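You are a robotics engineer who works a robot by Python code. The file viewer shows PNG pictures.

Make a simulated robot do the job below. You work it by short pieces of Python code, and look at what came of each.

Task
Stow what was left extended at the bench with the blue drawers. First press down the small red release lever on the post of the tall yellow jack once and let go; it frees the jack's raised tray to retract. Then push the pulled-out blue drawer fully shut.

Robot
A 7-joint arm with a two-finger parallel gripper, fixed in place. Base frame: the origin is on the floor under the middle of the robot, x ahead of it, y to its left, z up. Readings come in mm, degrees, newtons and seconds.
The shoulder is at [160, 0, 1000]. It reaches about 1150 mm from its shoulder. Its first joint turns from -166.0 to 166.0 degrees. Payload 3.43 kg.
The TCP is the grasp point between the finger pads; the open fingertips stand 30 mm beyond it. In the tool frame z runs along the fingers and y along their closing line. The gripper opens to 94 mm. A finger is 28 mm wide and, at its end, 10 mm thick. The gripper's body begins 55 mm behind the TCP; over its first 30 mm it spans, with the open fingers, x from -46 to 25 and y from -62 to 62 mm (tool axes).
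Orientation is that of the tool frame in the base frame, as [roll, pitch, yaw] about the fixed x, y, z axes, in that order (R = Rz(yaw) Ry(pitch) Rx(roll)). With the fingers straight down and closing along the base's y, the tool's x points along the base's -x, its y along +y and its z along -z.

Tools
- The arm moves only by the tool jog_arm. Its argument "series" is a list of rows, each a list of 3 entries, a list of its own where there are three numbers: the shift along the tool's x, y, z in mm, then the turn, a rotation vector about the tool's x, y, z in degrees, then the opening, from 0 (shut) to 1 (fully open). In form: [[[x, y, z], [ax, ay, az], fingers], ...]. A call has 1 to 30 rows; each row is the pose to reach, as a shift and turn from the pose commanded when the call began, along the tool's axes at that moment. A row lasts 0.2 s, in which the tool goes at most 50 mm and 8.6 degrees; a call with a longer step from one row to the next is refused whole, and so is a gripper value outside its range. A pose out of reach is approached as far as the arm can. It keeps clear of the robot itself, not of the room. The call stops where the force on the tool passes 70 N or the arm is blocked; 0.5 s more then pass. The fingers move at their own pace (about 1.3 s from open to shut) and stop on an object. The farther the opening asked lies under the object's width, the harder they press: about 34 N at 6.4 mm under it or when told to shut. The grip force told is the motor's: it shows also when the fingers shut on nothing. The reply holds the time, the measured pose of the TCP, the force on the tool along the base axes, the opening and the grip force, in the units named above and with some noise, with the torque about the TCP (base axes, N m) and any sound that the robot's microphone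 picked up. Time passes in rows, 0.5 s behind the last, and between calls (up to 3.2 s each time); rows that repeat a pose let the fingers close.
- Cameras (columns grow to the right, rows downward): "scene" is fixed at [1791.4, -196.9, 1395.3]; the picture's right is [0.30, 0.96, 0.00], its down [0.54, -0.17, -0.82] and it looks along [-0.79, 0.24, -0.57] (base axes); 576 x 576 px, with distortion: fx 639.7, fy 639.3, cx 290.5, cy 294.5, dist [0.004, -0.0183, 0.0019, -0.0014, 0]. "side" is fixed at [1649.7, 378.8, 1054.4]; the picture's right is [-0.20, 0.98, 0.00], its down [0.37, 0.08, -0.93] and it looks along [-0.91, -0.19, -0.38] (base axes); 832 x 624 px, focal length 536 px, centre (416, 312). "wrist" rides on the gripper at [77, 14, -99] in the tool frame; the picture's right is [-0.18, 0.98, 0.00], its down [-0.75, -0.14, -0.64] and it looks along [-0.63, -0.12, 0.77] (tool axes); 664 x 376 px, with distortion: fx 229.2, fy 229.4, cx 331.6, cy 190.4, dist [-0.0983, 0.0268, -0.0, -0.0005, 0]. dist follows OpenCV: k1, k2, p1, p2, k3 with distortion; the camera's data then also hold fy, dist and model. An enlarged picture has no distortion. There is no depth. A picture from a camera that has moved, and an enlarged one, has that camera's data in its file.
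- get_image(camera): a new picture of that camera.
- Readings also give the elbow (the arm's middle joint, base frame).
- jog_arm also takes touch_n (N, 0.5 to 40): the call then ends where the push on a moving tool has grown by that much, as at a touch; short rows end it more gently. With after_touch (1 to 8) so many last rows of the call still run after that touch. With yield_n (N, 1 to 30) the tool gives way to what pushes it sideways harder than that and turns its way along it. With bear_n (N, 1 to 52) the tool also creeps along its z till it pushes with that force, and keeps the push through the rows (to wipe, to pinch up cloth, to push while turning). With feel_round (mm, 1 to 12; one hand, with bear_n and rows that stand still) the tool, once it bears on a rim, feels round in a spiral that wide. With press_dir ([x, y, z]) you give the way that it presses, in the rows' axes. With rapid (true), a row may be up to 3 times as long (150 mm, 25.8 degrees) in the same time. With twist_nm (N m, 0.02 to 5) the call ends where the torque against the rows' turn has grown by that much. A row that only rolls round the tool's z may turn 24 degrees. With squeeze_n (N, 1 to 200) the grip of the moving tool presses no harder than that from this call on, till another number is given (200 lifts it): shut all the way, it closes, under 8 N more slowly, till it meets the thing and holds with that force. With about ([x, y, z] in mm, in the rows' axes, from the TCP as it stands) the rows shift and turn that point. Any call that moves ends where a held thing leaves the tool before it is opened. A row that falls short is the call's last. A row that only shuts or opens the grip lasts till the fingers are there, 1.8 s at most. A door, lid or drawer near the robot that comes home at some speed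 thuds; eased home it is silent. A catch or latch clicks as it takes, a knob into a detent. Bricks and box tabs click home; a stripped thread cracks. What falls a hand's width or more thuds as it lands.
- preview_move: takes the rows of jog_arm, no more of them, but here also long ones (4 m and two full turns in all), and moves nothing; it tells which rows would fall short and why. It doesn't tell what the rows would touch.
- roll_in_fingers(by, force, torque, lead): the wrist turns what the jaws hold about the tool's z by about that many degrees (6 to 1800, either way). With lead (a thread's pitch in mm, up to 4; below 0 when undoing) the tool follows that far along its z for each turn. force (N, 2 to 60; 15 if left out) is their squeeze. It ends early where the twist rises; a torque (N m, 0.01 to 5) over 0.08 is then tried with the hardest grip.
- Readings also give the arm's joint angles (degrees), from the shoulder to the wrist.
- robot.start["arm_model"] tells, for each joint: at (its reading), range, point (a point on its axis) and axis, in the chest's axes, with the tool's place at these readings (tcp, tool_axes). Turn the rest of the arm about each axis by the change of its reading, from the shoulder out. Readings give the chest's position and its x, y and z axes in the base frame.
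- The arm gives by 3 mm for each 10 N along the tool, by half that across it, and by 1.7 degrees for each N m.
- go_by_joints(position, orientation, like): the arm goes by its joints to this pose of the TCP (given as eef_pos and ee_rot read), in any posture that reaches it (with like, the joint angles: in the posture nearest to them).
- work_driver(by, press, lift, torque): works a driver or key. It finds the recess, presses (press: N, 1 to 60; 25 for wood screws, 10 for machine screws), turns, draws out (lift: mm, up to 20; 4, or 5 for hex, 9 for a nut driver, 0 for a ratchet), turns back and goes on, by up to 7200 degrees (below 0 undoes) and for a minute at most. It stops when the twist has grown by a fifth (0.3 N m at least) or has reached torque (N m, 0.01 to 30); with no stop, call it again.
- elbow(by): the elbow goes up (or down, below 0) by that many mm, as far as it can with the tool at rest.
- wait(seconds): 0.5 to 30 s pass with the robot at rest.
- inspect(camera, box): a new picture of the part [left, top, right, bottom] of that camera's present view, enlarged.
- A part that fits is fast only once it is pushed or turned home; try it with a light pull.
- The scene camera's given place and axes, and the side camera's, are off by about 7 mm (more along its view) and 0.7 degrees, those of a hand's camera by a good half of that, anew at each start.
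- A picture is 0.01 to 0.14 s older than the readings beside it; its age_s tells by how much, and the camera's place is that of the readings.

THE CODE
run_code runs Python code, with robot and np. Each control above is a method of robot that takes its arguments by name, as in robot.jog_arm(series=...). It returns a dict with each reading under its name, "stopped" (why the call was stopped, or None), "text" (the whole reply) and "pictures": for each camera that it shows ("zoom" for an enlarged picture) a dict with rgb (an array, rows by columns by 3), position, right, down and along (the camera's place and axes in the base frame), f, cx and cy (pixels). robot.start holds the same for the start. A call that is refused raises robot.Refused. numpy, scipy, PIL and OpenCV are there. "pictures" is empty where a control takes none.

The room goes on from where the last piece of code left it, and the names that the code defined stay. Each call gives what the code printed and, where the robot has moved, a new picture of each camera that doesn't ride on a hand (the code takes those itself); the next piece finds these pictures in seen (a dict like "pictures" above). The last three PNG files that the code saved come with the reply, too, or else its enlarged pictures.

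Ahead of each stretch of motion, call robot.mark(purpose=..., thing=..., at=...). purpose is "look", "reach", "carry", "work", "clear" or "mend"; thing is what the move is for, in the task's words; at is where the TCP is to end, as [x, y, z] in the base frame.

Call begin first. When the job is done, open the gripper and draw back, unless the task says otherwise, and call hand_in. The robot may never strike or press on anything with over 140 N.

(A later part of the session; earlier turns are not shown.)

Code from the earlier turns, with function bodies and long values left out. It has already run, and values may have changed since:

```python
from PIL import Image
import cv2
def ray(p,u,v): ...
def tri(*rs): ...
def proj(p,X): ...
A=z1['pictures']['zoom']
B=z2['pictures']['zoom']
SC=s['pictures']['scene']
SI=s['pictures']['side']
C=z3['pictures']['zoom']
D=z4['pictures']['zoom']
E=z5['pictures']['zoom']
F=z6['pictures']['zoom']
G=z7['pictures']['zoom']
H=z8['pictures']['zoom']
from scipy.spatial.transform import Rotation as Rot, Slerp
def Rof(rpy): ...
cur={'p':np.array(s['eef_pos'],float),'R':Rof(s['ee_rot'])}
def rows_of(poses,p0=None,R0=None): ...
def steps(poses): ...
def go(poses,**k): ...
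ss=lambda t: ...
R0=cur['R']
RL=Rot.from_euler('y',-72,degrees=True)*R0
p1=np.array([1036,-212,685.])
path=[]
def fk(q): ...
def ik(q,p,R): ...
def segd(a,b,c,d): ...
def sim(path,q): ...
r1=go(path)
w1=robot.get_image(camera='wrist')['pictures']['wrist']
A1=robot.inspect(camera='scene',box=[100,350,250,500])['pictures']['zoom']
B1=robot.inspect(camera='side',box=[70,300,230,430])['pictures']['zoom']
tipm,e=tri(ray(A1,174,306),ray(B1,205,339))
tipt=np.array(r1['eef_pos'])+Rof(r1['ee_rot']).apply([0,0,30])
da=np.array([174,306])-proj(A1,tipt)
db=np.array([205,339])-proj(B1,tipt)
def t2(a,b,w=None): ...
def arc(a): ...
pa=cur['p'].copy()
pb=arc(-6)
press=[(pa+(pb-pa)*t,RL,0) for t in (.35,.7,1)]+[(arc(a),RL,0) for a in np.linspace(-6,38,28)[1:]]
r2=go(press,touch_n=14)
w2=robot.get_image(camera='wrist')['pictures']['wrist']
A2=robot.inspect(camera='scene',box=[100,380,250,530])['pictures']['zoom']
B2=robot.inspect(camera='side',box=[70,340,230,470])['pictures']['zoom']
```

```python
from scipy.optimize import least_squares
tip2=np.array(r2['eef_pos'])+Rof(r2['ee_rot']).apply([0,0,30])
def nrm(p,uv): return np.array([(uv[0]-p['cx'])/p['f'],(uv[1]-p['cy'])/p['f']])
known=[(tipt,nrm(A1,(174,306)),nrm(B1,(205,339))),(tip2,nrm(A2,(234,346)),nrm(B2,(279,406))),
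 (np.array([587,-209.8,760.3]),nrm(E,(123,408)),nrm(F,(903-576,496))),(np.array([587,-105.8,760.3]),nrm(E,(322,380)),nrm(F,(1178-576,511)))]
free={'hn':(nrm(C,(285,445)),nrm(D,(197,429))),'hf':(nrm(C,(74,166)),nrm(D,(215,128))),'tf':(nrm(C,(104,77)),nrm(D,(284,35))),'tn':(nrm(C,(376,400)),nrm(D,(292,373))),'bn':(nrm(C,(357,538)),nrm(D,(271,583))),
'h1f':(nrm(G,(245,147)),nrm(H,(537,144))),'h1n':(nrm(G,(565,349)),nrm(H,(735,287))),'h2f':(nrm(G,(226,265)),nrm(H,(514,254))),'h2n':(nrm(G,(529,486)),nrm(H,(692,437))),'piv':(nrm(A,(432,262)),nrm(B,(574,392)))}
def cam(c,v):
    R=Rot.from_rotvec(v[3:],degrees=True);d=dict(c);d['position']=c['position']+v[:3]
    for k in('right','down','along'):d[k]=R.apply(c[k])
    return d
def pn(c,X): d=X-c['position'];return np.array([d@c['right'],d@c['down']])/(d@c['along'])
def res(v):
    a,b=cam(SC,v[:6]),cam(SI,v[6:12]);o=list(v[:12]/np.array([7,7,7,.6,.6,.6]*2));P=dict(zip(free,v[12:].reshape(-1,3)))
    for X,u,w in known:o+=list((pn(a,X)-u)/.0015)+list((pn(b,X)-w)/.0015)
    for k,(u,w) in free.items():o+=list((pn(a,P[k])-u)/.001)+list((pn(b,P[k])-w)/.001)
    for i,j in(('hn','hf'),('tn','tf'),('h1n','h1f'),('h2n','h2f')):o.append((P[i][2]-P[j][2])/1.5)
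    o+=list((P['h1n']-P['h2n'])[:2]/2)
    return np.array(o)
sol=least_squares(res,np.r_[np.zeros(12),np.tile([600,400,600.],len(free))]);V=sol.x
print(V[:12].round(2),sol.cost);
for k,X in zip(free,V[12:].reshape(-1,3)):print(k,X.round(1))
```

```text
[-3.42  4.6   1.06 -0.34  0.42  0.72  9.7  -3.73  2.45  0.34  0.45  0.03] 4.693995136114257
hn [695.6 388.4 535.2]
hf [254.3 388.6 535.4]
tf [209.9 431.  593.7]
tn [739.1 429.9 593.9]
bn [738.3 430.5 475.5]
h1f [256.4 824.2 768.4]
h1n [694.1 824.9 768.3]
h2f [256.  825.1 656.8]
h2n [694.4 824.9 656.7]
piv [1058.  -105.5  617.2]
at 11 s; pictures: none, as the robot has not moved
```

```python
from scipy.interpolate import CubicSpline
cur['p']=np.array([1044.,-200.6,598.5]);cur['R']=RL
def Rtool(tilt,yaw): return Rot.from_euler('z',yaw,degrees=True)*Rot.from_euler('y',-tilt,degrees=True)*R0
RD=Rtool(67,90)
K=np.array([[1044,-200.6,598.5,72,0],[1042,-208,635,72,0],[1026,-211,672,72,0],[960,-211,688,72,0],[840,-203,682,71,3],[730,-145,660,70,15],[645,-10,620,69,42],[550,140,578,68,70],[487,243,553,67,87],[475,300,547,67,90]],float)
d=np.r_[0,np.cumsum(np.linalg.norm(np.diff(K[:,:3],axis=0),axis=1))]
from scipy.interpolate import PchipInterpolator
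sp=PchipInterpolator(d,K)
v=np.array([10,16,20,24,30,37]+[44]*14+[40,34,27,20,12,6.]);S=np.cumsum(v)/v.sum()*d[-1]
tr=[(k[:3],Rtool(k[3],k[4]),0) for k in sp(S)]
print(len(tr),d[-1],steps(tr))
q=sim(tr,r2['joint angles'])
pp=[(np.array([475,y,547.]),RD,0) for y in range(350,801,50)]
q=sim(pp,q)
print(robot.preview_move(series=rows_of(tr+pp[-1:]))['text'])
```

```text
26 921.1117421678489 (np.float64(47.48356742371743), np.float64(8.063816491267328))
[1044. -203.  609.] [ 36.  84.  31.  77. -26. -40. -21.] el [ 576. -276. 1015.] wr [ 849. -203.  672.] fore 176 hand 164
[1043. -207.  625.] [ 37.  83.  32.  78. -25. -39. -21.] el [ 573. -279. 1030.] wr [ 848. -207.  688.] fore 173 hand 162
[1040. -209.  646.] [ 37.  80.  32.  80. -25. -39. -21.] el [ 569. -283. 1049.] wr [ 845. -209.  709.] fore 168 hand 160
[1029. -211.  669.] [ 38.  77.  32.  84. -24. -40. -22.] el [ 561. -288. 1074.] wr [ 834. -211.  733.] fore 165 hand 159
[1006. -211.  681.] [ 40.  75.  32.  89. -23. -42. -22.] el [ 551. -297. 1094.] wr [ 811. -211.  744.] fore 165 hand 158
[ 964. -211.  688.] [ 42.  73.  31.  96. -23. -46. -23.] el [ 535. -310. 1115.] wr [ 769. -211.  751.] fore 169 hand 159
[ 918. -210.  687.] [ 45.  71.  31. 103. -24. -50. -24.] el [ 518. -325. 1128.] wr [ 724. -211.  751.] fore 179 hand 162
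[ 873. -207.  684.] [ 47.  70.  30. 109. -27. -53. -25.] el [ 501. -339. 1137.] wr [ 678. -212.  750.] fore 190 hand 166
[ 829. -201.  681.] [ 50.  69.  29. 115. -30. -56. -25.] el [ 486. -352. 1142.] wr [ 636. -213.  748.] fore 203 hand 171
[ 786. -184.  674.] [ 51.  69.  28. 120. -35. -58. -27.] el [ 475. -362. 1141.] wr [ 594. -208.  742.] fore 220 hand 173
[ 747. -159.  665.] [ 52.  70.  26. 124. -40. -60. -28.] el [ 469. -369. 1135.] wr [ 559. -200.  734.] fore 237 hand 175
[ 716. -131.  655.] [ 52.  71.  25. 127. -45. -60. -29.] el [ 470. -372. 1126.] wr [ 533. -190.  726.] fore 250 hand 181
[692. -95. 645.] [ 51.  72.  24. 128. -51. -59. -30.] el [ 478. -369. 1114.] wr [ 518. -177.  716.] fore 255 hand 191
[670. -55. 633.] [ 49.  74.  23. 129. -57. -58. -32.] el [ 492. -360. 1101.] wr [ 510. -160.  705.] fore 253 hand 211
[648. -15. 622.] [ 47.  76.  22. 129. -62. -56. -33.] el [ 508. -348. 1088.] wr [ 504. -141.  695.] fore 246 hand 234
[625.  22. 611.] [ 44.  77.  21. 130. -66. -54. -34.] el [ 525. -334. 1073.] wr [ 497. -120.  685.] fore 238 hand 252
[601.  59. 600.] [ 41.  79.  21. 130. -69. -53. -35.] el [ 543. -315. 1059.] wr [492. -98. 675.] fore 225 hand 269
[577.  97. 590.] [ 38.  81.  21. 130. -71. -51. -37.] el [ 563. -293. 1043.] wr [488. -72. 665.] fore 207 hand 284
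[554. 134. 580.] [ 34.  82.  21. 130. -73. -49. -38.] el [ 582. -266. 1028.] wr [485. -43. 656.] fore 185 hand 295
[528. 171. 569.] [ 30.  84.  21. 130. -74. -47. -40.] el [ 601. -234. 1013.] wr [482. -13. 647.] fore 159 hand 305
[505. 205. 560.] [ 26.  86.  22. 129. -75. -45. -41.] el [ 617. -201. 1001.] wr [480.  18. 640.] fore 131 hand 318
[490. 235. 554.] [ 22.  87.  23. 129. -74. -43. -42.] el [ 629. -172.  990.] wr [478.  47. 634.] fore 108 hand 331
[482. 261. 551.] [ 19.  88.  24. 128. -72. -42. -43.] el [ 637. -148.  981.] wr [476.  72. 631.] fore 94 hand 343
[478. 281. 549.] [ 17.  89.  26. 127. -71. -42. -44.] el [ 642. -130.  975.] wr [476.  92. 629.] fore 87 hand 352
[476. 294. 547.] [ 16.  89.  26. 127. -69. -42. -45.] el [ 644. -119.  972.] wr [475. 105. 628.] fore 86 hand 359
[475. 300. 547.] [ 15.  89.  27. 126. -68. -42. -45.] el [ 646. -113.  970.] wr [475. 111. 627.] fore 86 hand 362
[475. 350. 547.] [ 10.  90.  30. 125. -62. -42. -47.] el [653. -69. 962.] wr [475. 161. 627.] fore 101 hand 387
[475. 400. 547.] [  5.  91.  33. 122. -56. -42. -48.] el [657. -24. 957.] wr [475. 211. 627.] fore 135 hand 417
[475. 450. 547.] [  1.  92.  36. 119. -51. -41. -49.] el [657.  20. 953.] wr [475. 261. 627.] fore 177 hand 450
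[475. 500. 547.] [ -4.  92.  38. 115. -47. -41. -48.] el [653.  63. 949.] wr [475. 311. 627.] fore 221 hand 486
[475. 550. 547.] [ -9.  93.  41. 110. -44. -39. -48.] el [645. 104. 946.] wr [475. 361. 627.] fore 265 hand 525
[475. 600. 547.] [-13.  93.  43. 105. -41. -38. -47.] el [635. 143. 943.] wr [475. 411. 627.] fore 308 hand 565
[475. 650. 547.] [-18.  94.  45. 100. -39. -35. -46.] el [621. 180. 938.] wr [475. 461. 627.] fore 351 hand 607
[475. 700. 547.] [-22.  95.  47.  93. -37. -33. -45.] el [605. 216. 932.] wr [475. 511. 627.] fore 392 hand 650
[475. 750. 547.] [-27.  96.  48.  86. -36. -29. -44.] el [585. 250. 924.] wr [475. 561. 627.] fore 433 hand 694
[475. 800. 547.] [-31.  97.  50.  78. -36. -25. -42.] el [562. 282. 912.] wr [475. 611. 627.] fore 474 hand 738
every row is in reach
at 13 s; pictures: scene, side
```

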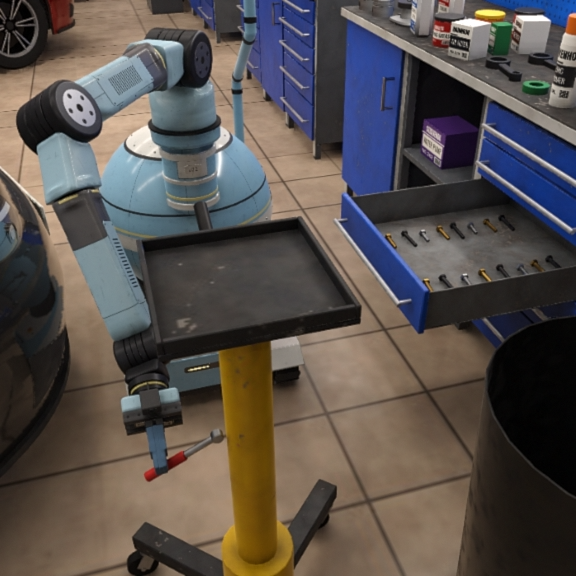

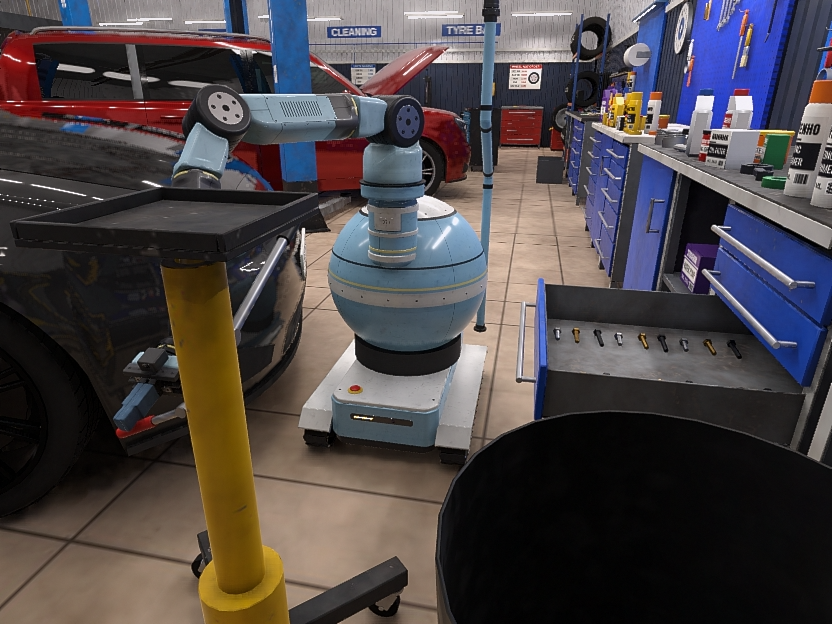

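```python
cS=lambda p:cam(p,V[:6]);cI=lambda p:cam(p,V[6:12])
pt=tri(ray(cS(E),440,287),ray(cI(F),1186-576,297));pm=tri(ray(cS(E),480,447),ray(cI(F),1073-576,499));print(pt,pm)
print('tray',[tri(ray(cS(SC),*a),ray(cI(SI),*b)) for a,b in [((138,240),(160,187)),((301,217),(319,194)),((361,306),(225,234)),((159,343),(9,222))]])
PH=(pt[0],pt[0]+(pm[0]-pt[0])*3.8)
def sim2(path,q,show=False):
    m=1e9
    for p,R,g in path:
        q=ik(q,p,R);P,Q,pts,_=fk(q)
        c=(segd(pts[1],pts[3],*PH),segd(pts[3],pts[4],*PH),segd(pts[4],pts[5],*PH),segd(pts[5],P+Q.apply([0,0,30]),*PH));m=min(m,*c)
        if show:print(np.round(p),q.round(),'el',pts[3].round(),'wr',pts[5].round(),np.round(c))
    return round(m),q.round(),pts[3].round()
def mk(K,n):
    K=np.array(K,float)
    Rs=[Rtool(*k[3:]) for k in K]
    d=np.r_[0,np.cumsum([max(np.linalg.norm(K[i+1,:3]-K[i,:3]),5.8*np.degrees((Rs[i].inv()*Rs[i+1]).magnitude())) for i in range(len(K)-1)])]
    v=np.array([10,16,20,24,30,37]+[44]*(n-12)+[40,34,27,20,12,6.]);S=np.cumsum(v)/v.sum()*d[-1]
    return [(k[:3],Rtool(k[3],k[4]),0) for k in PchipInterpolator(d,K)(S)]
K0=[[1044,-200.6,598.5,72,0],[1042,-208,635,72,0],[1026,-211,672,72,0],[960,-211,690,70,0]]
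opts={
'a':K0+[[800,-200,700,52,0],[640,-130,700,36,10],[540,20,690,35,40],[490,170,640,46,70],[475,260,580,57,86],[475,310,550,60,90]],
'b':K0+[[800,-200,700,52,0],[640,-130,700,36,5],[540,20,690,35,30],[490,170,640,46,55],[475,260,580,57,67],[475,310,550,60,70]],
'c':K0+[[800,-200,700,55,0],[640,-130,690,42,5],[540,20,660,42,30],[480,170,610,50,58],[460,260,570,57,71],[455,320,550,60,75]],
'd':K0+[[800,-200,700,55,0],[640,-130,690,42,5],[540,20,660,42,30],[480,170,610,50,52],[470,260,570,57,58],[470,320,550,60,60]],
}
for k,K in opts.items():
    t=mk(K,27);print(k,np.round(steps(t),1),sim2(t,r2['joint angles']))
```

```text
(array([692.8, -50.2, 857.5]), [0.4, 0.4]) (array([781.6, -50.4, 815.9]), [0.1, 0.1])
tray [(array([ 923.3, -176.8,  926.6]), [0.2, 0.2]), (array([920.4,  78.9, 925. ]), [0.8, 0.8]), (array([1177.7,   78.4,  926.3]), [0.9, 0.9]), (array([1181.5, -176.7,  927.5]), [0.6, 0.6])]
a [50.4  9.2] (75, array([ 16.,  88.,  31., 128., -54., -35., -55.]), array([ 646., -113.,  981.]))
b [49.6  8.2] (89, array([  8.,  89.,  27., 133., -37., -61., -57.]), array([656., -53., 969.]))
c [49.6  8.5] (87, array([  8.,  90.,  28., 133., -39., -57., -59.]), array([655., -52., 963.]))
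d [49.5  7.7] (79, array([  8.,  94.,  30., 134., -29., -71., -60.]), array([653., -44., 934.]))
at 13 s; pictures: none, as the robot has not moved
```

```python
import time,itertools
t0=time.time()
for tm,ym,tf,yf,zm in itertools.product((0,20),(30,70),(30,45,60),(60,90),(700,)):
    K=K0+[[800,-200,715,(72+tm)/2+3,0],[640,-140,zm+20,tm+6,ym*.25],[530,20,zm,tm,ym*.7],[490,180,zm-50,tm+(tf-tm)*.25,ym+(yf-ym)*.3],[475,290,590,tm+(tf-tm)*.75,yf-3],[475,335,555,tf,yf]]
    t=mk(K,22);print((tm,ym,tf,yf),np.round(steps(t),1),sim2(t,r2['joint angles']))
print(time.time()-t0)
```

```text
(0, 30, 30, 60) [72.2 13.5] (113, array([-29.,  68.,  13., 134.,  -3., -48., -27.]), array([ 574.,  237., 1150.]))
(0, 30, 30, 90) [79.6 15.3] (113, array([-20.,  68.,  15., 130., -24., -33., -43.]), array([ 602.,  176., 1154.]))
(0, 30, 45, 60) [73.8 14.3] (112, array([-23.,  75.,  15., 135., -13., -67., -29.]), array([ 606.,  204., 1094.]))
(0, 30, 45, 90) [82.  15.6] (113, array([-10.,  74.,  19., 130., -39., -42., -42.]), array([ 639.,   99., 1102.]))
(0, 30, 60, 60) [78.3 15.2] (114, array([-20.,  82.,  14., 134., -24., -84., -31.]), array([ 626.,  178., 1031.]))
(0, 30, 60, 90) [81.9 16. ] (112, array([ -3.,  80.,  20., 128., -56., -51., -40.]), array([ 656.,   38., 1045.]))
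(0, 70, 30, 60) [73.2 13.8] (115, array([-28.,  68.,  14., 134.,  -2., -48., -28.]), array([ 575.,  235., 1150.]))
(0, 70, 30, 90) [73.2 13.8] (115, array([-20.,  68.,  16., 130., -24., -32., -43.]), array([ 603.,  175., 1154.]))
(0, 70, 45, 60) [75.4 14.3] (114, array([-21.,  75.,  16., 135., -12., -67., -31.]), array([ 613.,  190., 1090.]))
(0, 70, 45, 90) [75.5 14.3] (114, array([ -8.,  74.,  20., 130., -38., -41., -44.]), array([ 642.,   87., 1098.]))
(0, 70, 60, 60) [77.1 15.2] (113, array([-15.,  83.,  17., 134., -25., -82., -35.]), array([ 638.,  145., 1022.]))
(0, 70, 60, 90) [78.5 15.3] (113, array([  1.,  82.,  23., 128., -55., -47., -43.]), array([ 659.,    5., 1032.]))
(20, 30, 30, 60) [67.4 10.2] (142, array([-17.,  72.,  24., 134.,   5., -48., -44.]), array([ 619.,  157., 1121.]))
(20, 30, 30, 90) [75.7 13. ] (143, array([-13.,  70.,  23., 130., -14., -30., -58.]), array([ 625.,  122., 1136.]))
(20, 30, 45, 60) [67.5 10.3] (142, array([-11.,  79.,  24., 135., -10., -64., -44.]), array([ 643.,  112., 1060.]))
(20, 30, 45, 90) [76.6 13.2] (143, array([ -1.,  77.,  27., 130., -33., -36., -55.]), array([ 653.,   30., 1074.]))
(20, 30, 60, 60) [68.7 10.7] (143, array([ -7.,  86.,  23., 134., -26., -78., -44.]), array([653.,  80., 998.]))
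(20, 30, 60, 90) [77.7 13.5] (101, array([  7.,  85.,  28., 128., -54., -41., -49.]), array([ 657.,  -44., 1009.]))
(20, 70, 30, 60) [67.4 12. ] (146, array([-17.,  72.,  24., 134.,   5., -48., -44.]), array([ 618.,  159., 1122.]))
(20, 70, 30, 90) [67.4 12. ] (146, array([-13.,  70.,  22., 130., -15., -30., -57.]), array([ 624.,  126., 1137.]))
(20, 70, 45, 60) [67.4 12. ] (146, array([ -9.,  80.,  26., 135., -10., -64., -47.]), array([ 648.,   95., 1052.]))
(20, 70, 45, 90) [67.4 12. ] (146, array([ -0.,  78.,  28., 130., -32., -36., -57.]), array([ 654.,   21., 1069.]))
(20, 70, 60, 60) [67.7 12. ] (143, array([ -2.,  88.,  26., 134., -27., -75., -50.]), array([658.,  35., 977.]))
(20, 70, 60, 90) [67.8 12. ] (81, array([ 12.,  88.,  32., 128., -51., -36., -55.]), array([653., -81., 987.]))
2.518500804901123
at 13 s; pictures: none, as the robot has not moved
```

```python
def mk2(K,v):
    K=np.array(K,float);Rs=[Rtool(*k[3:]) for k in K]
    d=np.r_[0,np.cumsum([max(np.linalg.norm(K[i+1,:3]-K[i,:3]),5.8*np.degrees((Rs[i].inv()*Rs[i+1]).magnitude())) for i in range(len(K)-1)])]
    v=np.array(v,float);S=np.cumsum(v)/v.sum()*d[-1]
    return [(k[:3],Rtool(k[3],k[4]),0) for k in PchipInterpolator(d,K)(S)]
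Ka=[[1044,-200.6,598.5,72,0],[1042,-208,635,72,0],[1026,-211,672,71,0],[960,-212,696,62,0],[800,-210,722,38,0],[690,-190,730,22,0]]
Kb=[Ka[-1],[590,-125,728,13,6],[525,20,700,12,24],[490,175,650,25,46],[475,275,588,48,65],[475,320,555,62,72]]
ta=mk2(Ka,[10,16,20,24,30,37,42,44,44,44,40,33,23,12]);tb=mk2(Kb,[14,28,38]+[44]*14+[38,30,20,10])
print(steps(ta+tb))
pp=[(np.array([475,y,555.]),tb[-1][1],0) for y in range(400,801,100)]
print(sim2(ta+tb+pp,r2['joint angles'],True))
print(robot.preview_move(series=rows_of((ta+tb)[::2]+pp))['text'])
```

```text
(np.float64(44.604173502749724), np.float64(7.071211004863255))
[1044. -203.  609.] [ 36.  84.  31.  77. -26. -40. -21.] el [ 576. -276. 1015.] wr [ 849. -203.  672.] [297. 229. 181. 173.]
[1043. -206.  624.] [ 37.  83.  32.  78. -25. -39. -21.] el [ 573. -279. 1029.] wr [ 848. -206.  688.] [307. 236. 178. 169.]
[1040. -209.  644.] [ 37.  81.  32.  80. -25. -39. -21.] el [ 570. -282. 1048.] wr [ 845. -209.  708.] [321. 245. 174. 166.]
[1030. -211.  667.] [ 38.  77.  32.  84. -23. -39. -22.] el [ 563. -287. 1075.] wr [ 836. -211.  733.] [341. 259. 168. 163.]
[1009. -212.  682.] [ 39.  74.  31.  89. -21. -38. -22.] el [ 553. -290. 1104.] wr [ 817. -212.  756.] [362. 275. 166. 162.]
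[ 970. -212.  694.] [ 40.  69.  29.  96. -17. -36. -23.] el [ 540. -290. 1146.] wr [ 787. -212.  785.] [391. 299. 164. 164.]
[ 929. -212.  703.] [ 40.  64.  28. 102. -14. -33. -24.] el [ 526. -286. 1186.] wr [ 756. -212.  813.] [416. 322. 162. 162.]
[ 885. -212.  711.] [ 40.  59.  26. 108. -11. -29. -24.] el [ 512. -276. 1224.] wr [ 726. -212.  840.] [439. 346. 161. 161.]
[ 841. -211.  717.] [ 40.  55.  23. 113.  -8. -24. -24.] el [ 498. -264. 1258.] wr [ 698. -211.  865.] [457. 368. 161. 161.]
[ 797. -210.  722.] [ 40.  51.  21. 117.  -6. -19. -25.] el [ 486. -250. 1286.] wr [ 672. -210.  885.] [472. 387. 163. 160.]
[ 757. -205.  726.] [ 38.  47.  19. 121.  -4. -15. -25.] el [ 477. -234. 1309.] wr [ 649. -205.  900.] [482. 401. 167. 156.]
[ 725. -199.  728.] [ 37.  45.  16. 124.  -2. -12. -25.] el [ 472. -218. 1325.] wr [ 632. -199.  911.] [489. 409. 169. 151.]
[ 702. -193.  730.] [ 35.  43.  15. 126.  -1. -10. -25.] el [ 470. -206. 1335.] wr [ 619. -193.  917.] [492. 414. 171. 149.]
[ 690. -190.  730.] [ 34.  43.  14. 127.  -1.  -9. -25.] el [ 469. -200. 1340.] wr [ 613. -190.  920.] [494. 416. 173. 149.]
[ 677. -185.  730.] [ 34.  42.  13. 128.  -1.  -8. -25.] el [ 468. -195. 1344.] wr [ 605. -185.  922.] [495. 418. 173. 147.]
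[ 653. -173.  730.] [ 32.  41.  12. 131.  -0.  -8. -25.] el [ 466. -184. 1351.] wr [ 589. -175.  925.] [498. 421. 175. 146.]
[ 623. -155.  729.] [ 30.  40.  10. 134.  -0.  -7. -26.] el [ 466. -169. 1359.] wr [ 569. -158.  927.] [500. 422. 178. 146.]
[ 595. -131.  728.] [ 27.  39.   9. 138.   0.  -8. -26.] el [ 468. -153. 1364.] wr [ 548. -135.  928.] [500. 421. 182. 150.]
[ 574. -102.  726.] [ 25.  39.   9. 142.   0. -11. -27.] el [ 474. -137. 1365.] wr [ 529. -109.  926.] [498. 415. 186. 155.]
[556. -67. 720.] [ 21.  39.   9. 145.   1. -14. -28.] el [ 487. -116. 1361.] wr [513. -77. 920.] [492. 403. 192. 164.]
[541. -29. 712.] [ 16.  40.   9. 147.   2. -18. -28.] el [ 503.  -89. 1354.] wr [500. -42. 912.] [482. 388. 200. 178.]
[528.   9. 703.] [ 10.  42.  10. 148.   3. -21. -29.] el [ 520.  -59. 1343.] wr [489.  -8. 903.] [472. 373. 213. 197.]
[518.  46. 693.] [  5.  44.  10. 149.   4. -24. -30.] el [ 535.  -28. 1331.] wr [478.  25. 894.] [461. 361. 229. 220.]
[508.  85. 682.] [  1.  47.  12. 150.   4. -30. -31.] el [ 5.520e+02 -1.000e+00  1.312e+03] wr [463.  56. 880.] [447. 347. 247. 247.]
[500. 124. 670.] [ -2.  50.  14. 150.   3. -36. -32.] el [ 569.   24. 1287.] wr [448.  83. 864.] [429. 331. 261. 276.]
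[493. 159. 657.] [ -4.  54.  16. 150.   1. -43. -33.] el [ 586.   44. 1259.] wr [435. 104. 846.] [408. 314. 268. 300.]
[488. 188. 644.] [ -6.  58.  17. 149.  -1. -48. -35.] el [ 600.   59. 1231.] wr [426. 118. 827.] [387. 297. 267. 317.]
[483. 212. 630.] [ -7.  62.  18. 148.  -6. -53. -37.] el [ 614.   67. 1199.] wr [418. 127. 805.] [361. 276. 259. 331.]
[479. 235. 616.] [ -7.  67.  18. 146. -12. -58. -39.] el [ 628.   70. 1163.] wr [412. 131. 780.] [330. 251. 244. 343.]
[476. 256. 601.] [ -7.  71.  18. 144. -18. -62. -41.] el [ 639.   69. 1127.] wr [410. 134. 752.] [298. 226. 225. 354.]
[475. 277. 587.] [ -6.  75.  18. 141. -25. -65. -42.] el [ 647.   66. 1092.] wr [411. 137. 723.] [266. 205. 205. 364.]
[475. 294. 575.] [ -6.  78.  18. 138. -31. -67. -42.] el [ 652.   64. 1063.] wr [414. 141. 697.] [239. 190. 190. 375.]
[475. 307. 565.] [ -6.  81.  18. 135. -36. -69. -43.] el [ 654.   62. 1040.] wr [416. 144. 674.] [217. 179. 180. 385.]
[475. 316. 558.] [ -5.  83.  18. 133. -39. -70. -43.] el [ 655.   60. 1024.] wr [418. 147. 659.] [203. 171. 175. 392.]
[475. 320. 555.] [ -5.  84.  18. 132. -41. -70. -42.] el [ 656.   60. 1016.] wr [419. 148. 651.] [197. 168. 174. 396.]
[475. 400. 555.] [-12.  84.  24. 128. -32. -67. -42.] el [ 645.  117. 1017.] wr [419. 228. 651.] [236. 225. 237. 441.]
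[475. 500. 555.] [-19.  84.  30. 120. -23. -63. -42.] el [ 624.  183. 1017.] wr [419. 328. 651.] [290. 290. 317. 510.]
[475. 600. 555.] [-26.  85.  35. 110. -15. -57. -42.] el [ 596.  243. 1014.] wr [419. 428. 651.] [341. 347. 394. 588.]
[475. 700. 555.] [-34.  86.  37.  98.  -9. -49. -43.] el [ 560.  299. 1005.] wr [419. 528. 651.] [388. 402. 468. 672.]
[475. 800. 555.] [-42.  88.  39.  82.  -3. -41. -44.] el [514. 352. 986.] wr [419. 628. 651.] [432. 458. 541. 760.]
(146, array([-42.,  88.,  39.,  82.,  -3., -41., -44.]), array([514., 352., 986.]))
would fall short: row 11, 12, 13, 14, 15, 16, 17, 18, 19, 20 (row 11: joint 4 at its end (1 is at the shoulder); short by 6.0 mm and 1.0 degrees; another posture of the arm reaches the last pose)
at 15 s; pictures: scene, side
```

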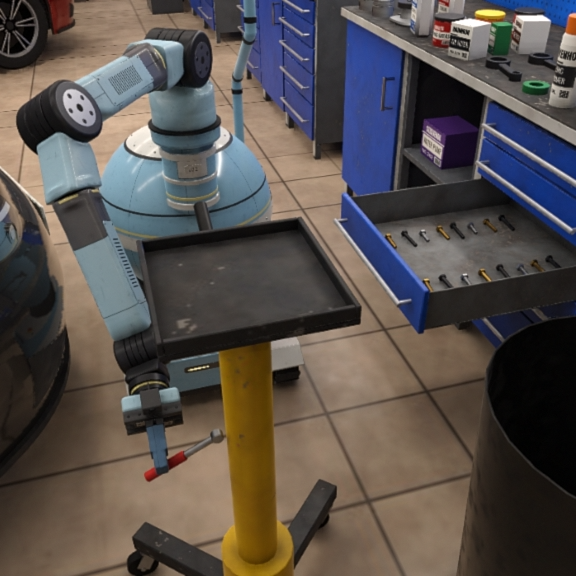

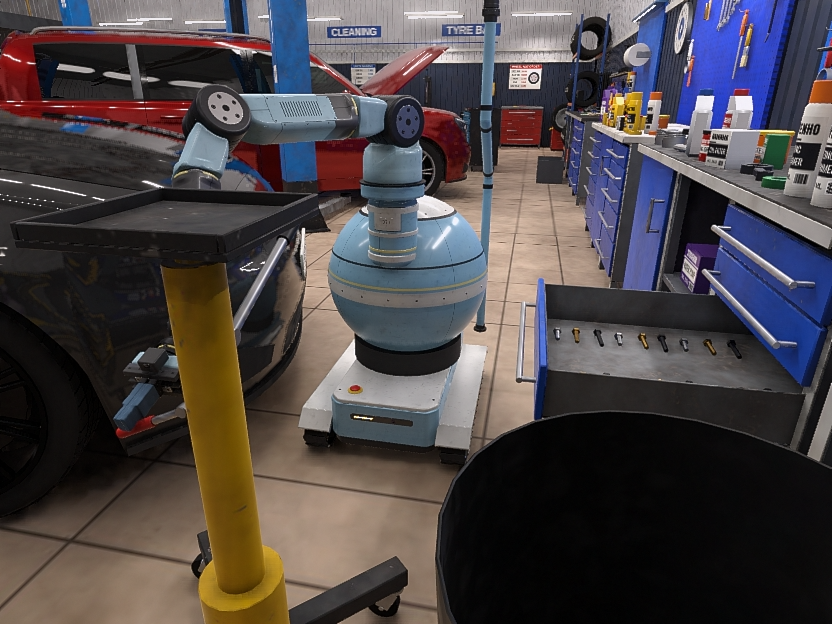

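```python
Ka=[[1044,-200.6,598.5,72,0],[1042,-208,635,72,0],[1026,-211,672,71,0],[960,-212,692,62,0],[800,-210,708,38,0],[690,-192,708,22,0]]
Kb=[Ka[-1],[598,-125,698,12,6],[545,20,668,11,24],[535,175,625,24,46],[505,280,578,48,65],[485,324,553,62,72]]
ta=mk2(Ka,[10,16,20,24,30,37,42,44,44,44,40,33,23,12]);tb=mk2(Kb,[14,28,38]+[44]*13+[38,30,20,10])
print(steps(ta+tb))
pp=[(np.array([485,y,550.]),tb[-1][1],0) for y in range(400,801,100)]
print(sim2(ta+tb+pp,r2['joint angles'],True))
print(robot.preview_move(series=rows_of((ta+tb)[1::2]+pp))['text'])
```

```text
(np.float64(44.266118472516006), np.float64(7.370286691878903))
[1044. -203.  609.] [ 36.  84.  31.  77. -26. -40. -21.] el [ 576. -276. 1015.] wr [ 849. -203.  672.] [297. 229. 181. 173.]
[1043. -206.  624.] [ 37.  83.  32.  78. -25. -39. -21.] el [ 574. -279. 1029.] wr [ 848. -206.  688.] [307. 236. 178. 170.]
[1040. -209.  644.] [ 37.  81.  32.  80. -25. -39. -21.] el [ 570. -282. 1047.] wr [ 846. -209.  707.] [321. 245. 174. 166.]
[1030. -211.  667.] [ 38.  77.  32.  84. -23. -39. -22.] el [ 563. -287. 1074.] wr [ 836. -211.  733.] [341. 259. 168. 163.]
[1009. -212.  681.] [ 39.  74.  31.  88. -21. -38. -22.] el [ 554. -290. 1102.] wr [ 818. -212.  754.] [361. 275. 166. 162.]
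[ 970. -212.  690.] [ 40.  69.  29.  95. -17. -36. -23.] el [ 541. -291. 1143.] wr [ 787. -212.  782.] [389. 297. 164. 164.]
[ 928. -212.  697.] [ 40.  65.  28. 102. -14. -33. -24.] el [ 528. -286. 1181.] wr [ 756. -212.  807.] [413. 319. 163. 163.]
[ 884. -212.  703.] [ 40.  60.  25. 107. -11. -29. -24.] el [ 515. -278. 1217.] wr [ 726. -212.  832.] [435. 341. 162. 162.]
[ 840. -211.  707.] [ 40.  56.  23. 112.  -8. -25. -25.] el [ 503. -266. 1249.] wr [ 698. -211.  854.] [452. 360. 161. 161.]
[ 797. -210.  708.] [ 39.  52.  21. 117.  -6. -20. -25.] el [ 493. -253. 1275.] wr [ 672. -210.  871.] [465. 377. 162. 160.]
[ 757. -206.  708.] [ 38.  50.  18. 120.  -4. -17. -25.] el [ 487. -239. 1294.] wr [ 649. -206.  882.] [474. 387. 163. 157.]
[ 724. -200.  708.] [ 36.  47.  16. 123.  -3. -14. -25.] el [ 484. -225. 1309.] wr [ 632. -200.  891.] [479. 394. 165. 155.]
[ 702. -195.  708.] [ 35.  46.  14. 125.  -2. -12. -25.] el [ 482. -214. 1317.] wr [ 619. -195.  896.] [482. 397. 166. 154.]
[ 690. -192.  708.] [ 34.  45.  13. 126.  -1. -11. -26.] el [ 482. -209. 1322.] wr [ 613. -192.  898.] [483. 399. 168. 153.]
[ 677. -186.  707.] [ 33.  45.  12. 128.  -1. -10. -26.] el [ 482. -202. 1326.] wr [ 606. -186.  899.] [484. 399. 167. 152.]
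[ 652. -172.  706.] [ 31.  44.  11. 130.  -0.  -9. -26.] el [ 484. -189. 1332.] wr [ 591. -174.  901.] [485. 398. 166. 149.]
[ 623. -152.  702.] [ 28.  43.   9. 133.   1.  -9. -26.] el [ 489. -171. 1337.] wr [ 574. -154.  901.] [484. 394. 164. 147.]
[ 597. -124.  698.] [ 25.  43.   8. 137.   1. -10. -27.] el [ 497. -152. 1338.] wr [ 555. -128.  898.] [480. 386. 164. 148.]
[578. -91. 692.] [ 22.  43.   8. 140.   1. -13. -28.] el [ 508. -132. 1334.] wr [538. -98. 893.] [473. 373. 166. 152.]
[562. -52. 684.] [ 17.  45.   8. 142.   2. -17. -28.] el [ 524. -106. 1327.] wr [524. -62. 885.] [463. 357. 172. 161.]
[550. -11. 675.] [ 12.  46.   8. 144.   3. -20. -29.] el [ 541.  -73. 1317.] wr [514. -25. 876.] [451. 340. 182. 175.]
[544.  28. 666.] [  6.  48.   9. 144.   4. -22. -30.] el [ 554.  -38. 1306.] wr [509.  12. 867.] [440. 328. 192. 191.]
[541.  70. 656.] [  2.  50.  10. 144.   4. -25. -31.] el [ 567.   -7. 1291.] wr [502.  46. 856.] [429. 318. 206. 213.]
[539. 112. 645.] [ -1.  52.  12. 144.   3. -30. -32.] el [ 580.   17. 1272.] wr [493.  77. 841.] [415. 306. 221. 238.]
[537. 151. 633.] [ -3.  56.  14. 143.   1. -36. -34.] el [ 592.   34. 1249.] wr [483. 102. 825.] [398. 293. 231. 261.]
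[534. 184. 622.] [ -4.  59.  16. 142.  -2. -40. -35.] el [ 604.   46. 1226.] wr [475. 119. 807.] [379. 279. 236. 281.]
[528. 211. 611.] [ -5.  62.  17. 141.  -7. -46. -37.] el [ 616.   51. 1198.] wr [465. 129. 788.] [356. 260. 233. 298.]
[521. 235. 600.] [ -5.  66.  18. 141. -12. -51. -39.] el [ 629.   51. 1166.] wr [456. 135. 766.] [327. 237. 223. 314.]
[513. 258. 589.] [ -4.  70.  19. 139. -19. -56. -40.] el [ 640.   48. 1132.] wr [447. 138. 742.] [294. 212. 208. 330.]
[505. 280. 578.] [ -4.  75.  19. 137. -25. -60. -42.] el [ 648.   45. 1096.] wr [441. 142. 716.] [260. 190. 190. 347.]
[498. 298. 569.] [ -3.  78.  20. 135. -31. -63. -43.] el [ 654.   43. 1064.] wr [436. 146. 691.] [230. 175. 175. 363.]
[492. 311. 561.] [ -3.  81.  20. 133. -36. -65. -44.] el [ 656.   41. 1039.] wr [433. 149. 671.] [206. 164. 165. 377.]
[487. 320. 556.] [ -3.  83.  20. 132. -39. -66. -44.] el [ 658.   40. 1021.] wr [430. 151. 657.] [190. 156. 161. 387.]
[485. 324. 553.] [ -3.  84.  20. 131. -41. -67. -44.] el [ 658.   39. 1013.] wr [429. 152. 649.] [182. 152. 160. 392.]
[485. 400. 550.] [ -9.  85.  26. 127. -33. -65. -44.] el [ 650.   96. 1008.] wr [429. 228. 646.] [214. 204. 220. 438.]
[485. 500. 550.] [-17.  85.  32. 119. -24. -61. -44.] el [ 631.  166. 1007.] wr [429. 328. 646.] [269. 269. 302. 507.]
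[485. 600. 550.] [-24.  86.  36. 109. -16. -55. -44.] el [ 604.  229. 1003.] wr [429. 428. 646.] [324. 328. 381. 585.]
[485. 700. 550.] [-32.  87.  39.  97. -10. -48. -45.] el [568. 288. 993.] wr [429. 528. 646.] [375. 386. 457. 669.]
[485. 800. 550.] [-40.  89.  40.  81.  -4. -40. -46.] el [521. 344. 975.] wr [429. 628. 646.] [423. 446. 532. 758.]
(147, array([-40.,  89.,  40.,  81.,  -4., -40., -46.]), array([521., 344., 975.]))
every row is in reach
at 17 s; pictures: scene, side
```

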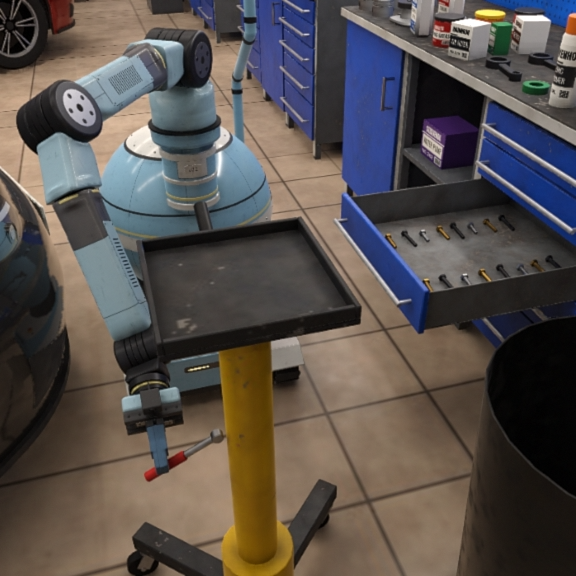

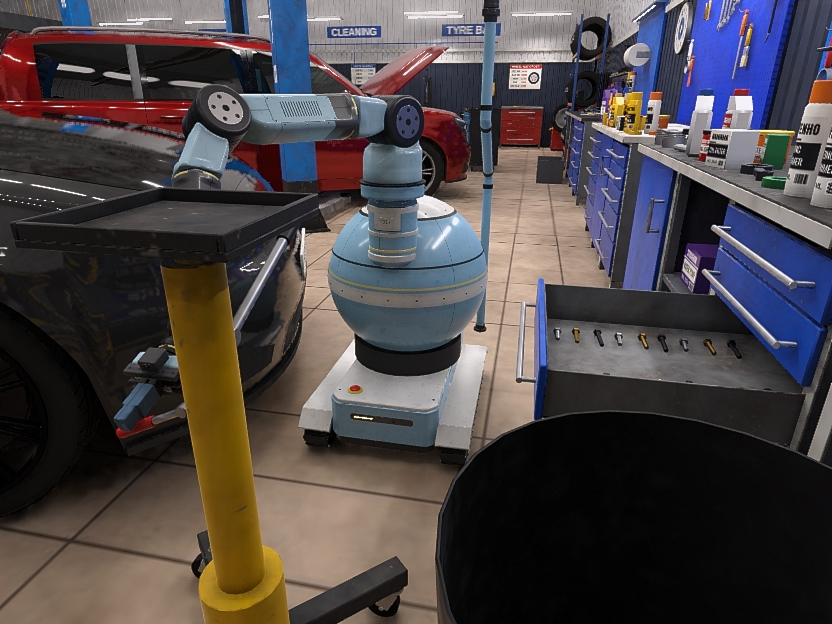

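```python
robot.mark(purpose='clear',thing='red release lever',at=ta[-1][0].round().tolist())
r3=go(ta)
chk=sim2(tb,r3['joint angles']);print(chk)
if r3['stopped'] is None and chk[0]>130:
    robot.mark(purpose='reach',thing='pulled-out blue drawer',at=tb[-1][0].round().tolist())
    r4=go(tb)
    w4=robot.get_image(camera='wrist')['pictures']['wrist']
    A4=robot.inspect(camera='scene',box=[280,180,430,330])['pictures']['zoom']
    B4=robot.inspect(camera='side',box=[410,270,580,400])['pictures']['zoom']
    for i,z in enumerate([w4,A4,B4]): Image.fromarray(z['rgb']).save(f'z{i}.png')
```

```text
time_s: 20.4
eef_pos: [690.2, -189.0, 711.5]
ee_rot: [179.7, 22.1, 180.0]
wrist_force: [-0.3, 0.4, 0.1]
moment: [0.03, 0.01, -0.03]
gripper_width: 0.1
grip_force: 25.6
joint angles: [34.2, 44.6, 13.3, 126.8, -2.6, -10.6, -23.6]
elbow: [479.2, -203.4, 1326.5]
joints allow a turn about the tool's z of: [310.0, -270.0]
chest position: [160.6, 1.3, 998.6]
chest axes: [[1.0, 0.0, -0.0007], [0.0, 1.0, 0.0], [0.0007, 0.0, 1.0]]
(147, array([ -4.,  84.,  19., 131., -41., -68., -43.]), array([ 657.,   49., 1016.]))
time_s: 24.8
eef_pos: [485.1, 325.9, 555.5]
ee_rot: [179.9, 61.8, -107.9]
wrist_force: [0.5, 0.8, -0.9]
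moment: [0.02, 0.01, -0.01]
gripper_width: 0.1
grip_force: 26.5
joint angles: [-3.3, 83.5, 20.1, 131.8, -40.5, -67.2, -43.6]
elbow: [656.7, 43.4, 1018.1]
joints allow a turn about the tool's z of: [290.0, -240.0]
chest position: [160.7, 1.3, 998.6]
chest axes: [[1.0, 0.0, -0.0007], [0.0, 1.0, 0.0], [0.0007, 0.0, 1.0]]
at 25 s; pictures: scene, side, z0.png, z1.png, z2.png
```

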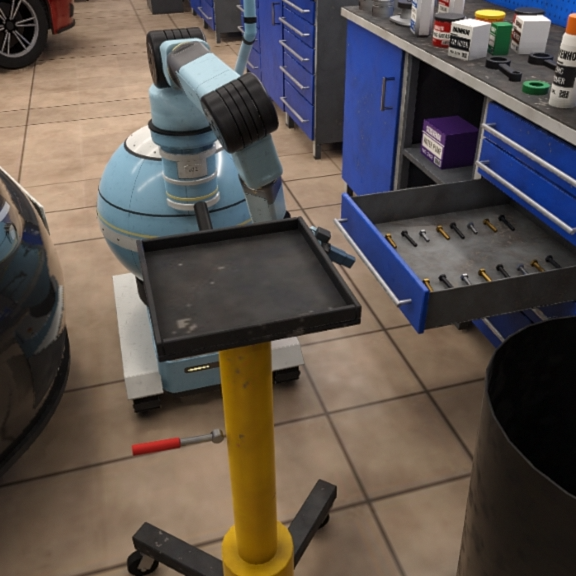

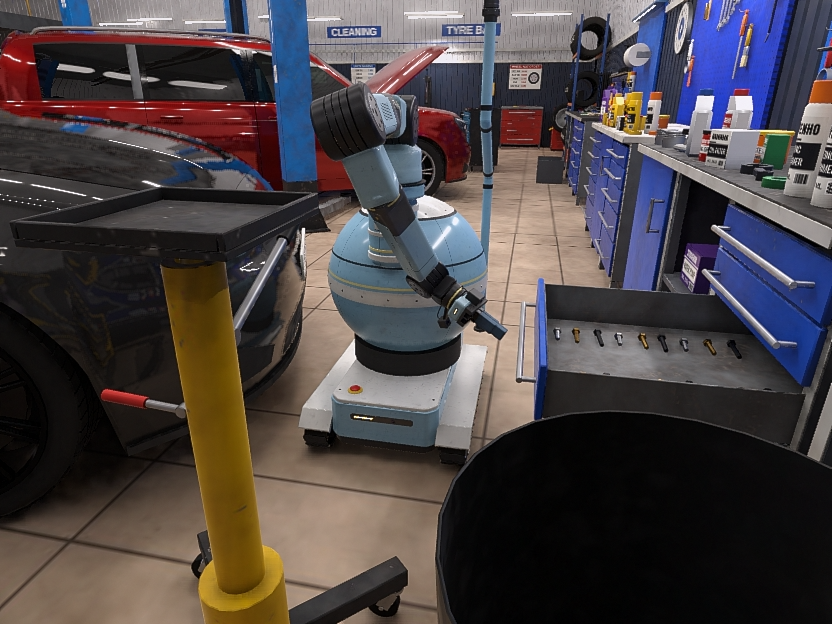

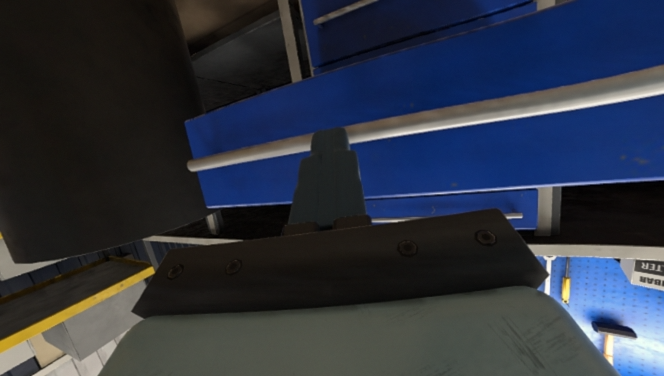

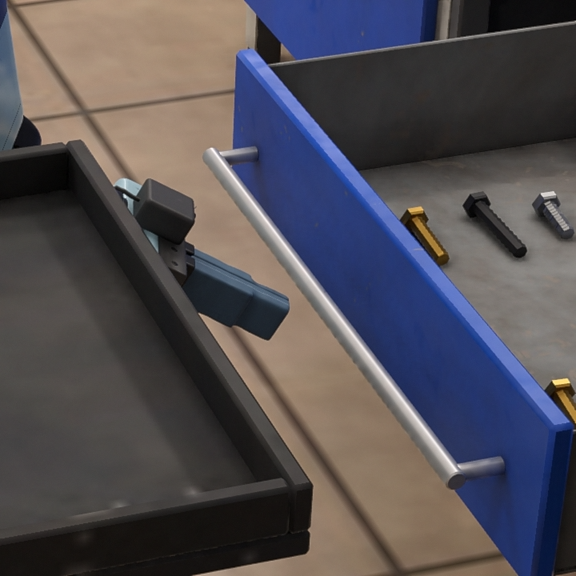

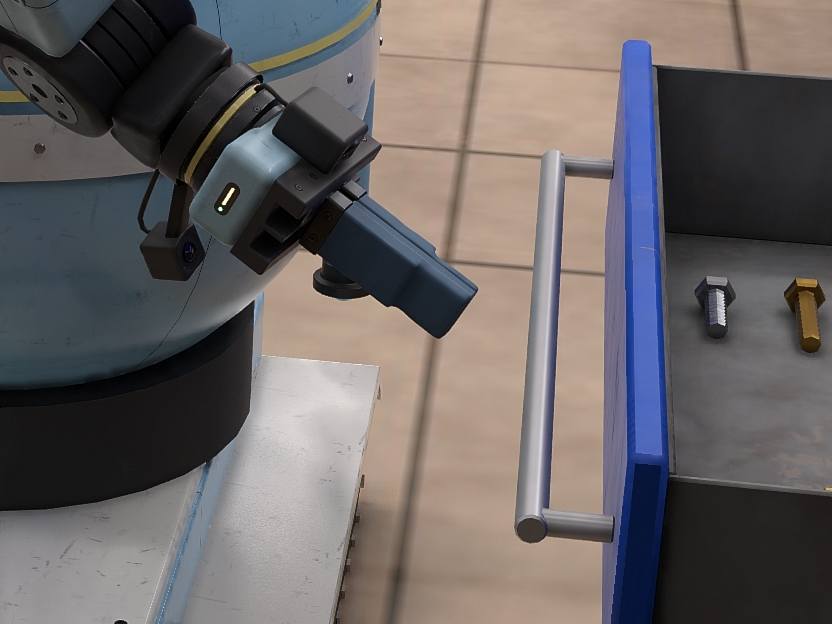

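```python
R4=Rof(r4['ee_rot']);tip4=np.array(r4['eef_pos'])+R4.apply([0,0,30]);print(tip4,proj(cS(A4),tip4),proj(cI(B4),tip4),proj(w4,np.array(r4['eef_pos'])+R4.apply([13,0,30])))
for uv in[(192,166),(280,149),(380,129),(500,109),(640,84)]:
    o,d=ray(w4,*uv);print((o+d*(388.5-o[1])/d[1]).round(1))
print(tri(ray(w4,190,166),ray(cS(A4),456,481),ray(cI(B4),531,529)))
for y in(-10,10):
  for x in(-14,14):print((np.array(r4['eef_pos'])+R4.apply([x,y,30])).round(1))
```

```text
[493.17639573 351.07535782 541.32349865] [279.4 315.1] [465.6 310.6] [329.8 138.7]
[690.7 388.5 529.8]
[560.5 388.5 529.7]
[467.9 388.5 527.9]
[389.2 388.5 527.4]
[326.6 388.5 527.1]
(array([692. , 388.6, 531.4]), [2.4, 1.3, 1.3])
[504.7 354.3 553.7]
[500.7 341.7 529. ]
[485.7 360.4 553.7]
[481.6 347.8 529. ]
at 25 s; pictures: none, as the robot has not moved
```

```python
RDr=cur['R'];cur['p']=np.array(r4['eef_pos'],float)
v=np.array([8,10,7,5,5,8,12,17]+[22]*14+[19,16,12,8,5.]);Y=326+np.cumsum(v)/v.sum()*(762-326)
push=[(np.array([485,y,555.5-8.5*ss((y-326)/20)]),RDr,0) for y in Y]
robot.mark(purpose='work',thing='pulled-out blue drawer',at=[485,789,547])
r5=go(push)
w5=robot.get_image(camera='wrist')['pictures']['wrist']
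B5=robot.inspect(camera='side',box=[650,260,832,450])['pictures']['zoom']
for i,z in enumerate([w5,B5]): Image.fromarray(z['rgb']).save(f'z{i}.png')
```

```text
time_s: 30.5
eef_pos: [483.7, 759.8, 547.0]
ee_rot: [179.6, 62.2, -108.2]
wrist_force: [-0.3, -2.4, 4.5]
moment: [0.08, -0.01, -0.02]
gripper_width: 0.1
grip_force: 26.1
joint angles: [-37.1, 88.2, 39.4, 88.0, -6.7, -43.6, -44.6]
elbow: [543.4, 322.9, 983.9]
joints allow a turn about the tool's z of: [270.0, -260.0]
chest position: [160.5, 1.3, 998.6]
chest axes: [[1.0, 0.0, -0.0005], [0.0, 1.0, 0.0], [0.0005, 0.0, 1.0]]
at 31 s; pictures: scene, side, z0.png, z1.png
```

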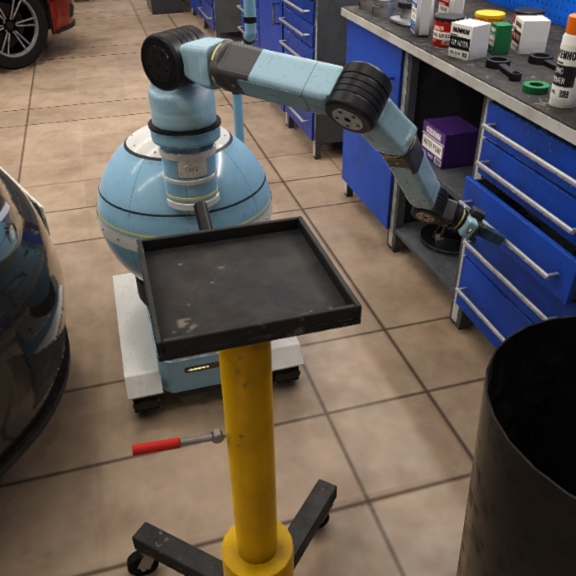

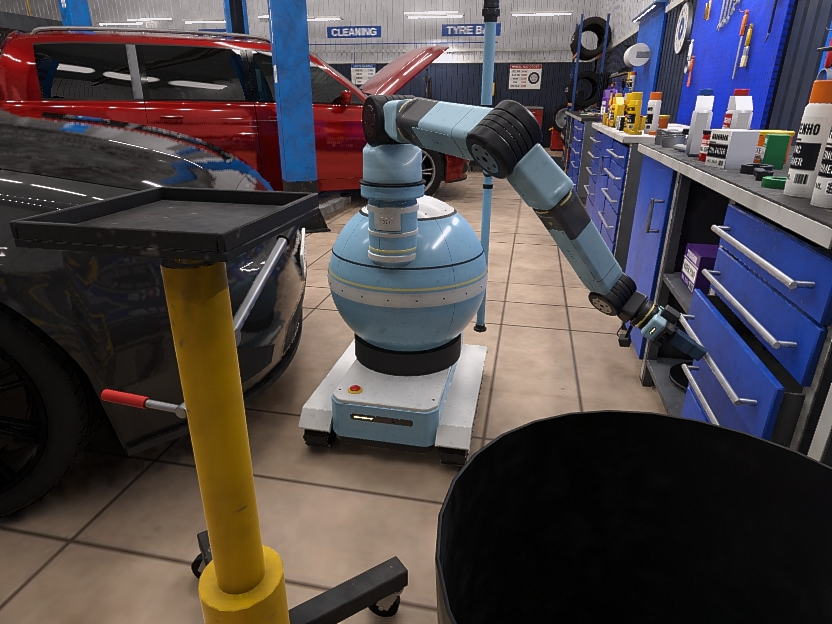

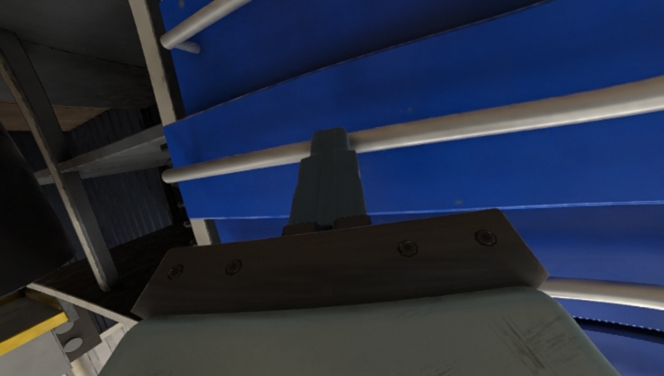

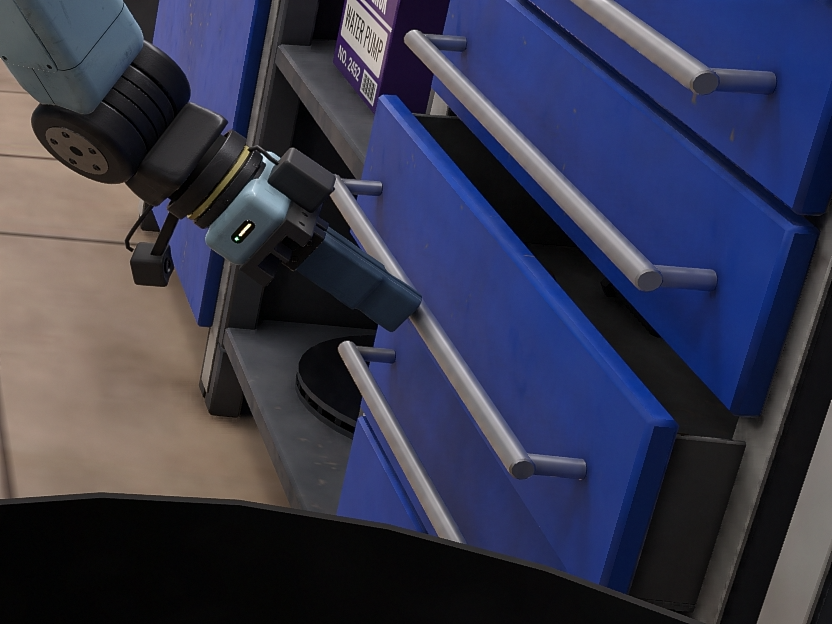

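```python
def atx(p,uv,x):
    o,d=ray(p,*uv);return (o+d*(x-o[0])/d[0]).round(1)
print(atx(cI(B5),(521,469),694),atx(cI(B5),(649,281),694),atx(cI(B5),(705,82),694))
```

```text
[694.  788.4 534.2] [694.  825.7 655.6] [694.  825.4 768.3]
at 31 s; pictures: none, as the robot has not moved
```

```python
R5=Rof(r5['ee_rot']);P5=np.array(r5['eef_pos'])
for uv in[(170,176),(280,155),(380,138),(500,118),(640,96)]:
    o,d=ray(w5,*uv);print((o+d*(790-o[1])/d[1]).round(1))
print(tri(ray(w5,166,177),ray(cI(B5),521,469)))
A6=robot.inspect(camera='scene',box=[450,190,546,286])['pictures']['zoom']
B6=robot.inspect(camera='side',box=[655,320,745,388])['pictures']['zoom']
for i,(z,c) in enumerate([(A6,cS),(B6,cI)]):
    im=z['rgb'].copy()
    for y in(-10,10):
        for x in(-14,14):cv2.circle(im,tuple(int(a) for a in proj(c(z),P5+R5.apply([x,y,30]))),2,(255,0,0),-1)
    cv2.circle(im,tuple(int(a) for a in proj(c(z),[484,788.4,534])),3,(0,255,0),-1)
    Image.fromarray(im).save(f'z{i}.png')
```

```text
[684.3 790.  529.2]
[538.2 790.  528. ]
[462.5 790.  527.7]
[398.  790.  526.6]
[346.6 790.  526.9]
(array([690. , 789.7, 530.6]), [1.4, 1.4])
at 33 s; pictures: z0.png, z1.png
```

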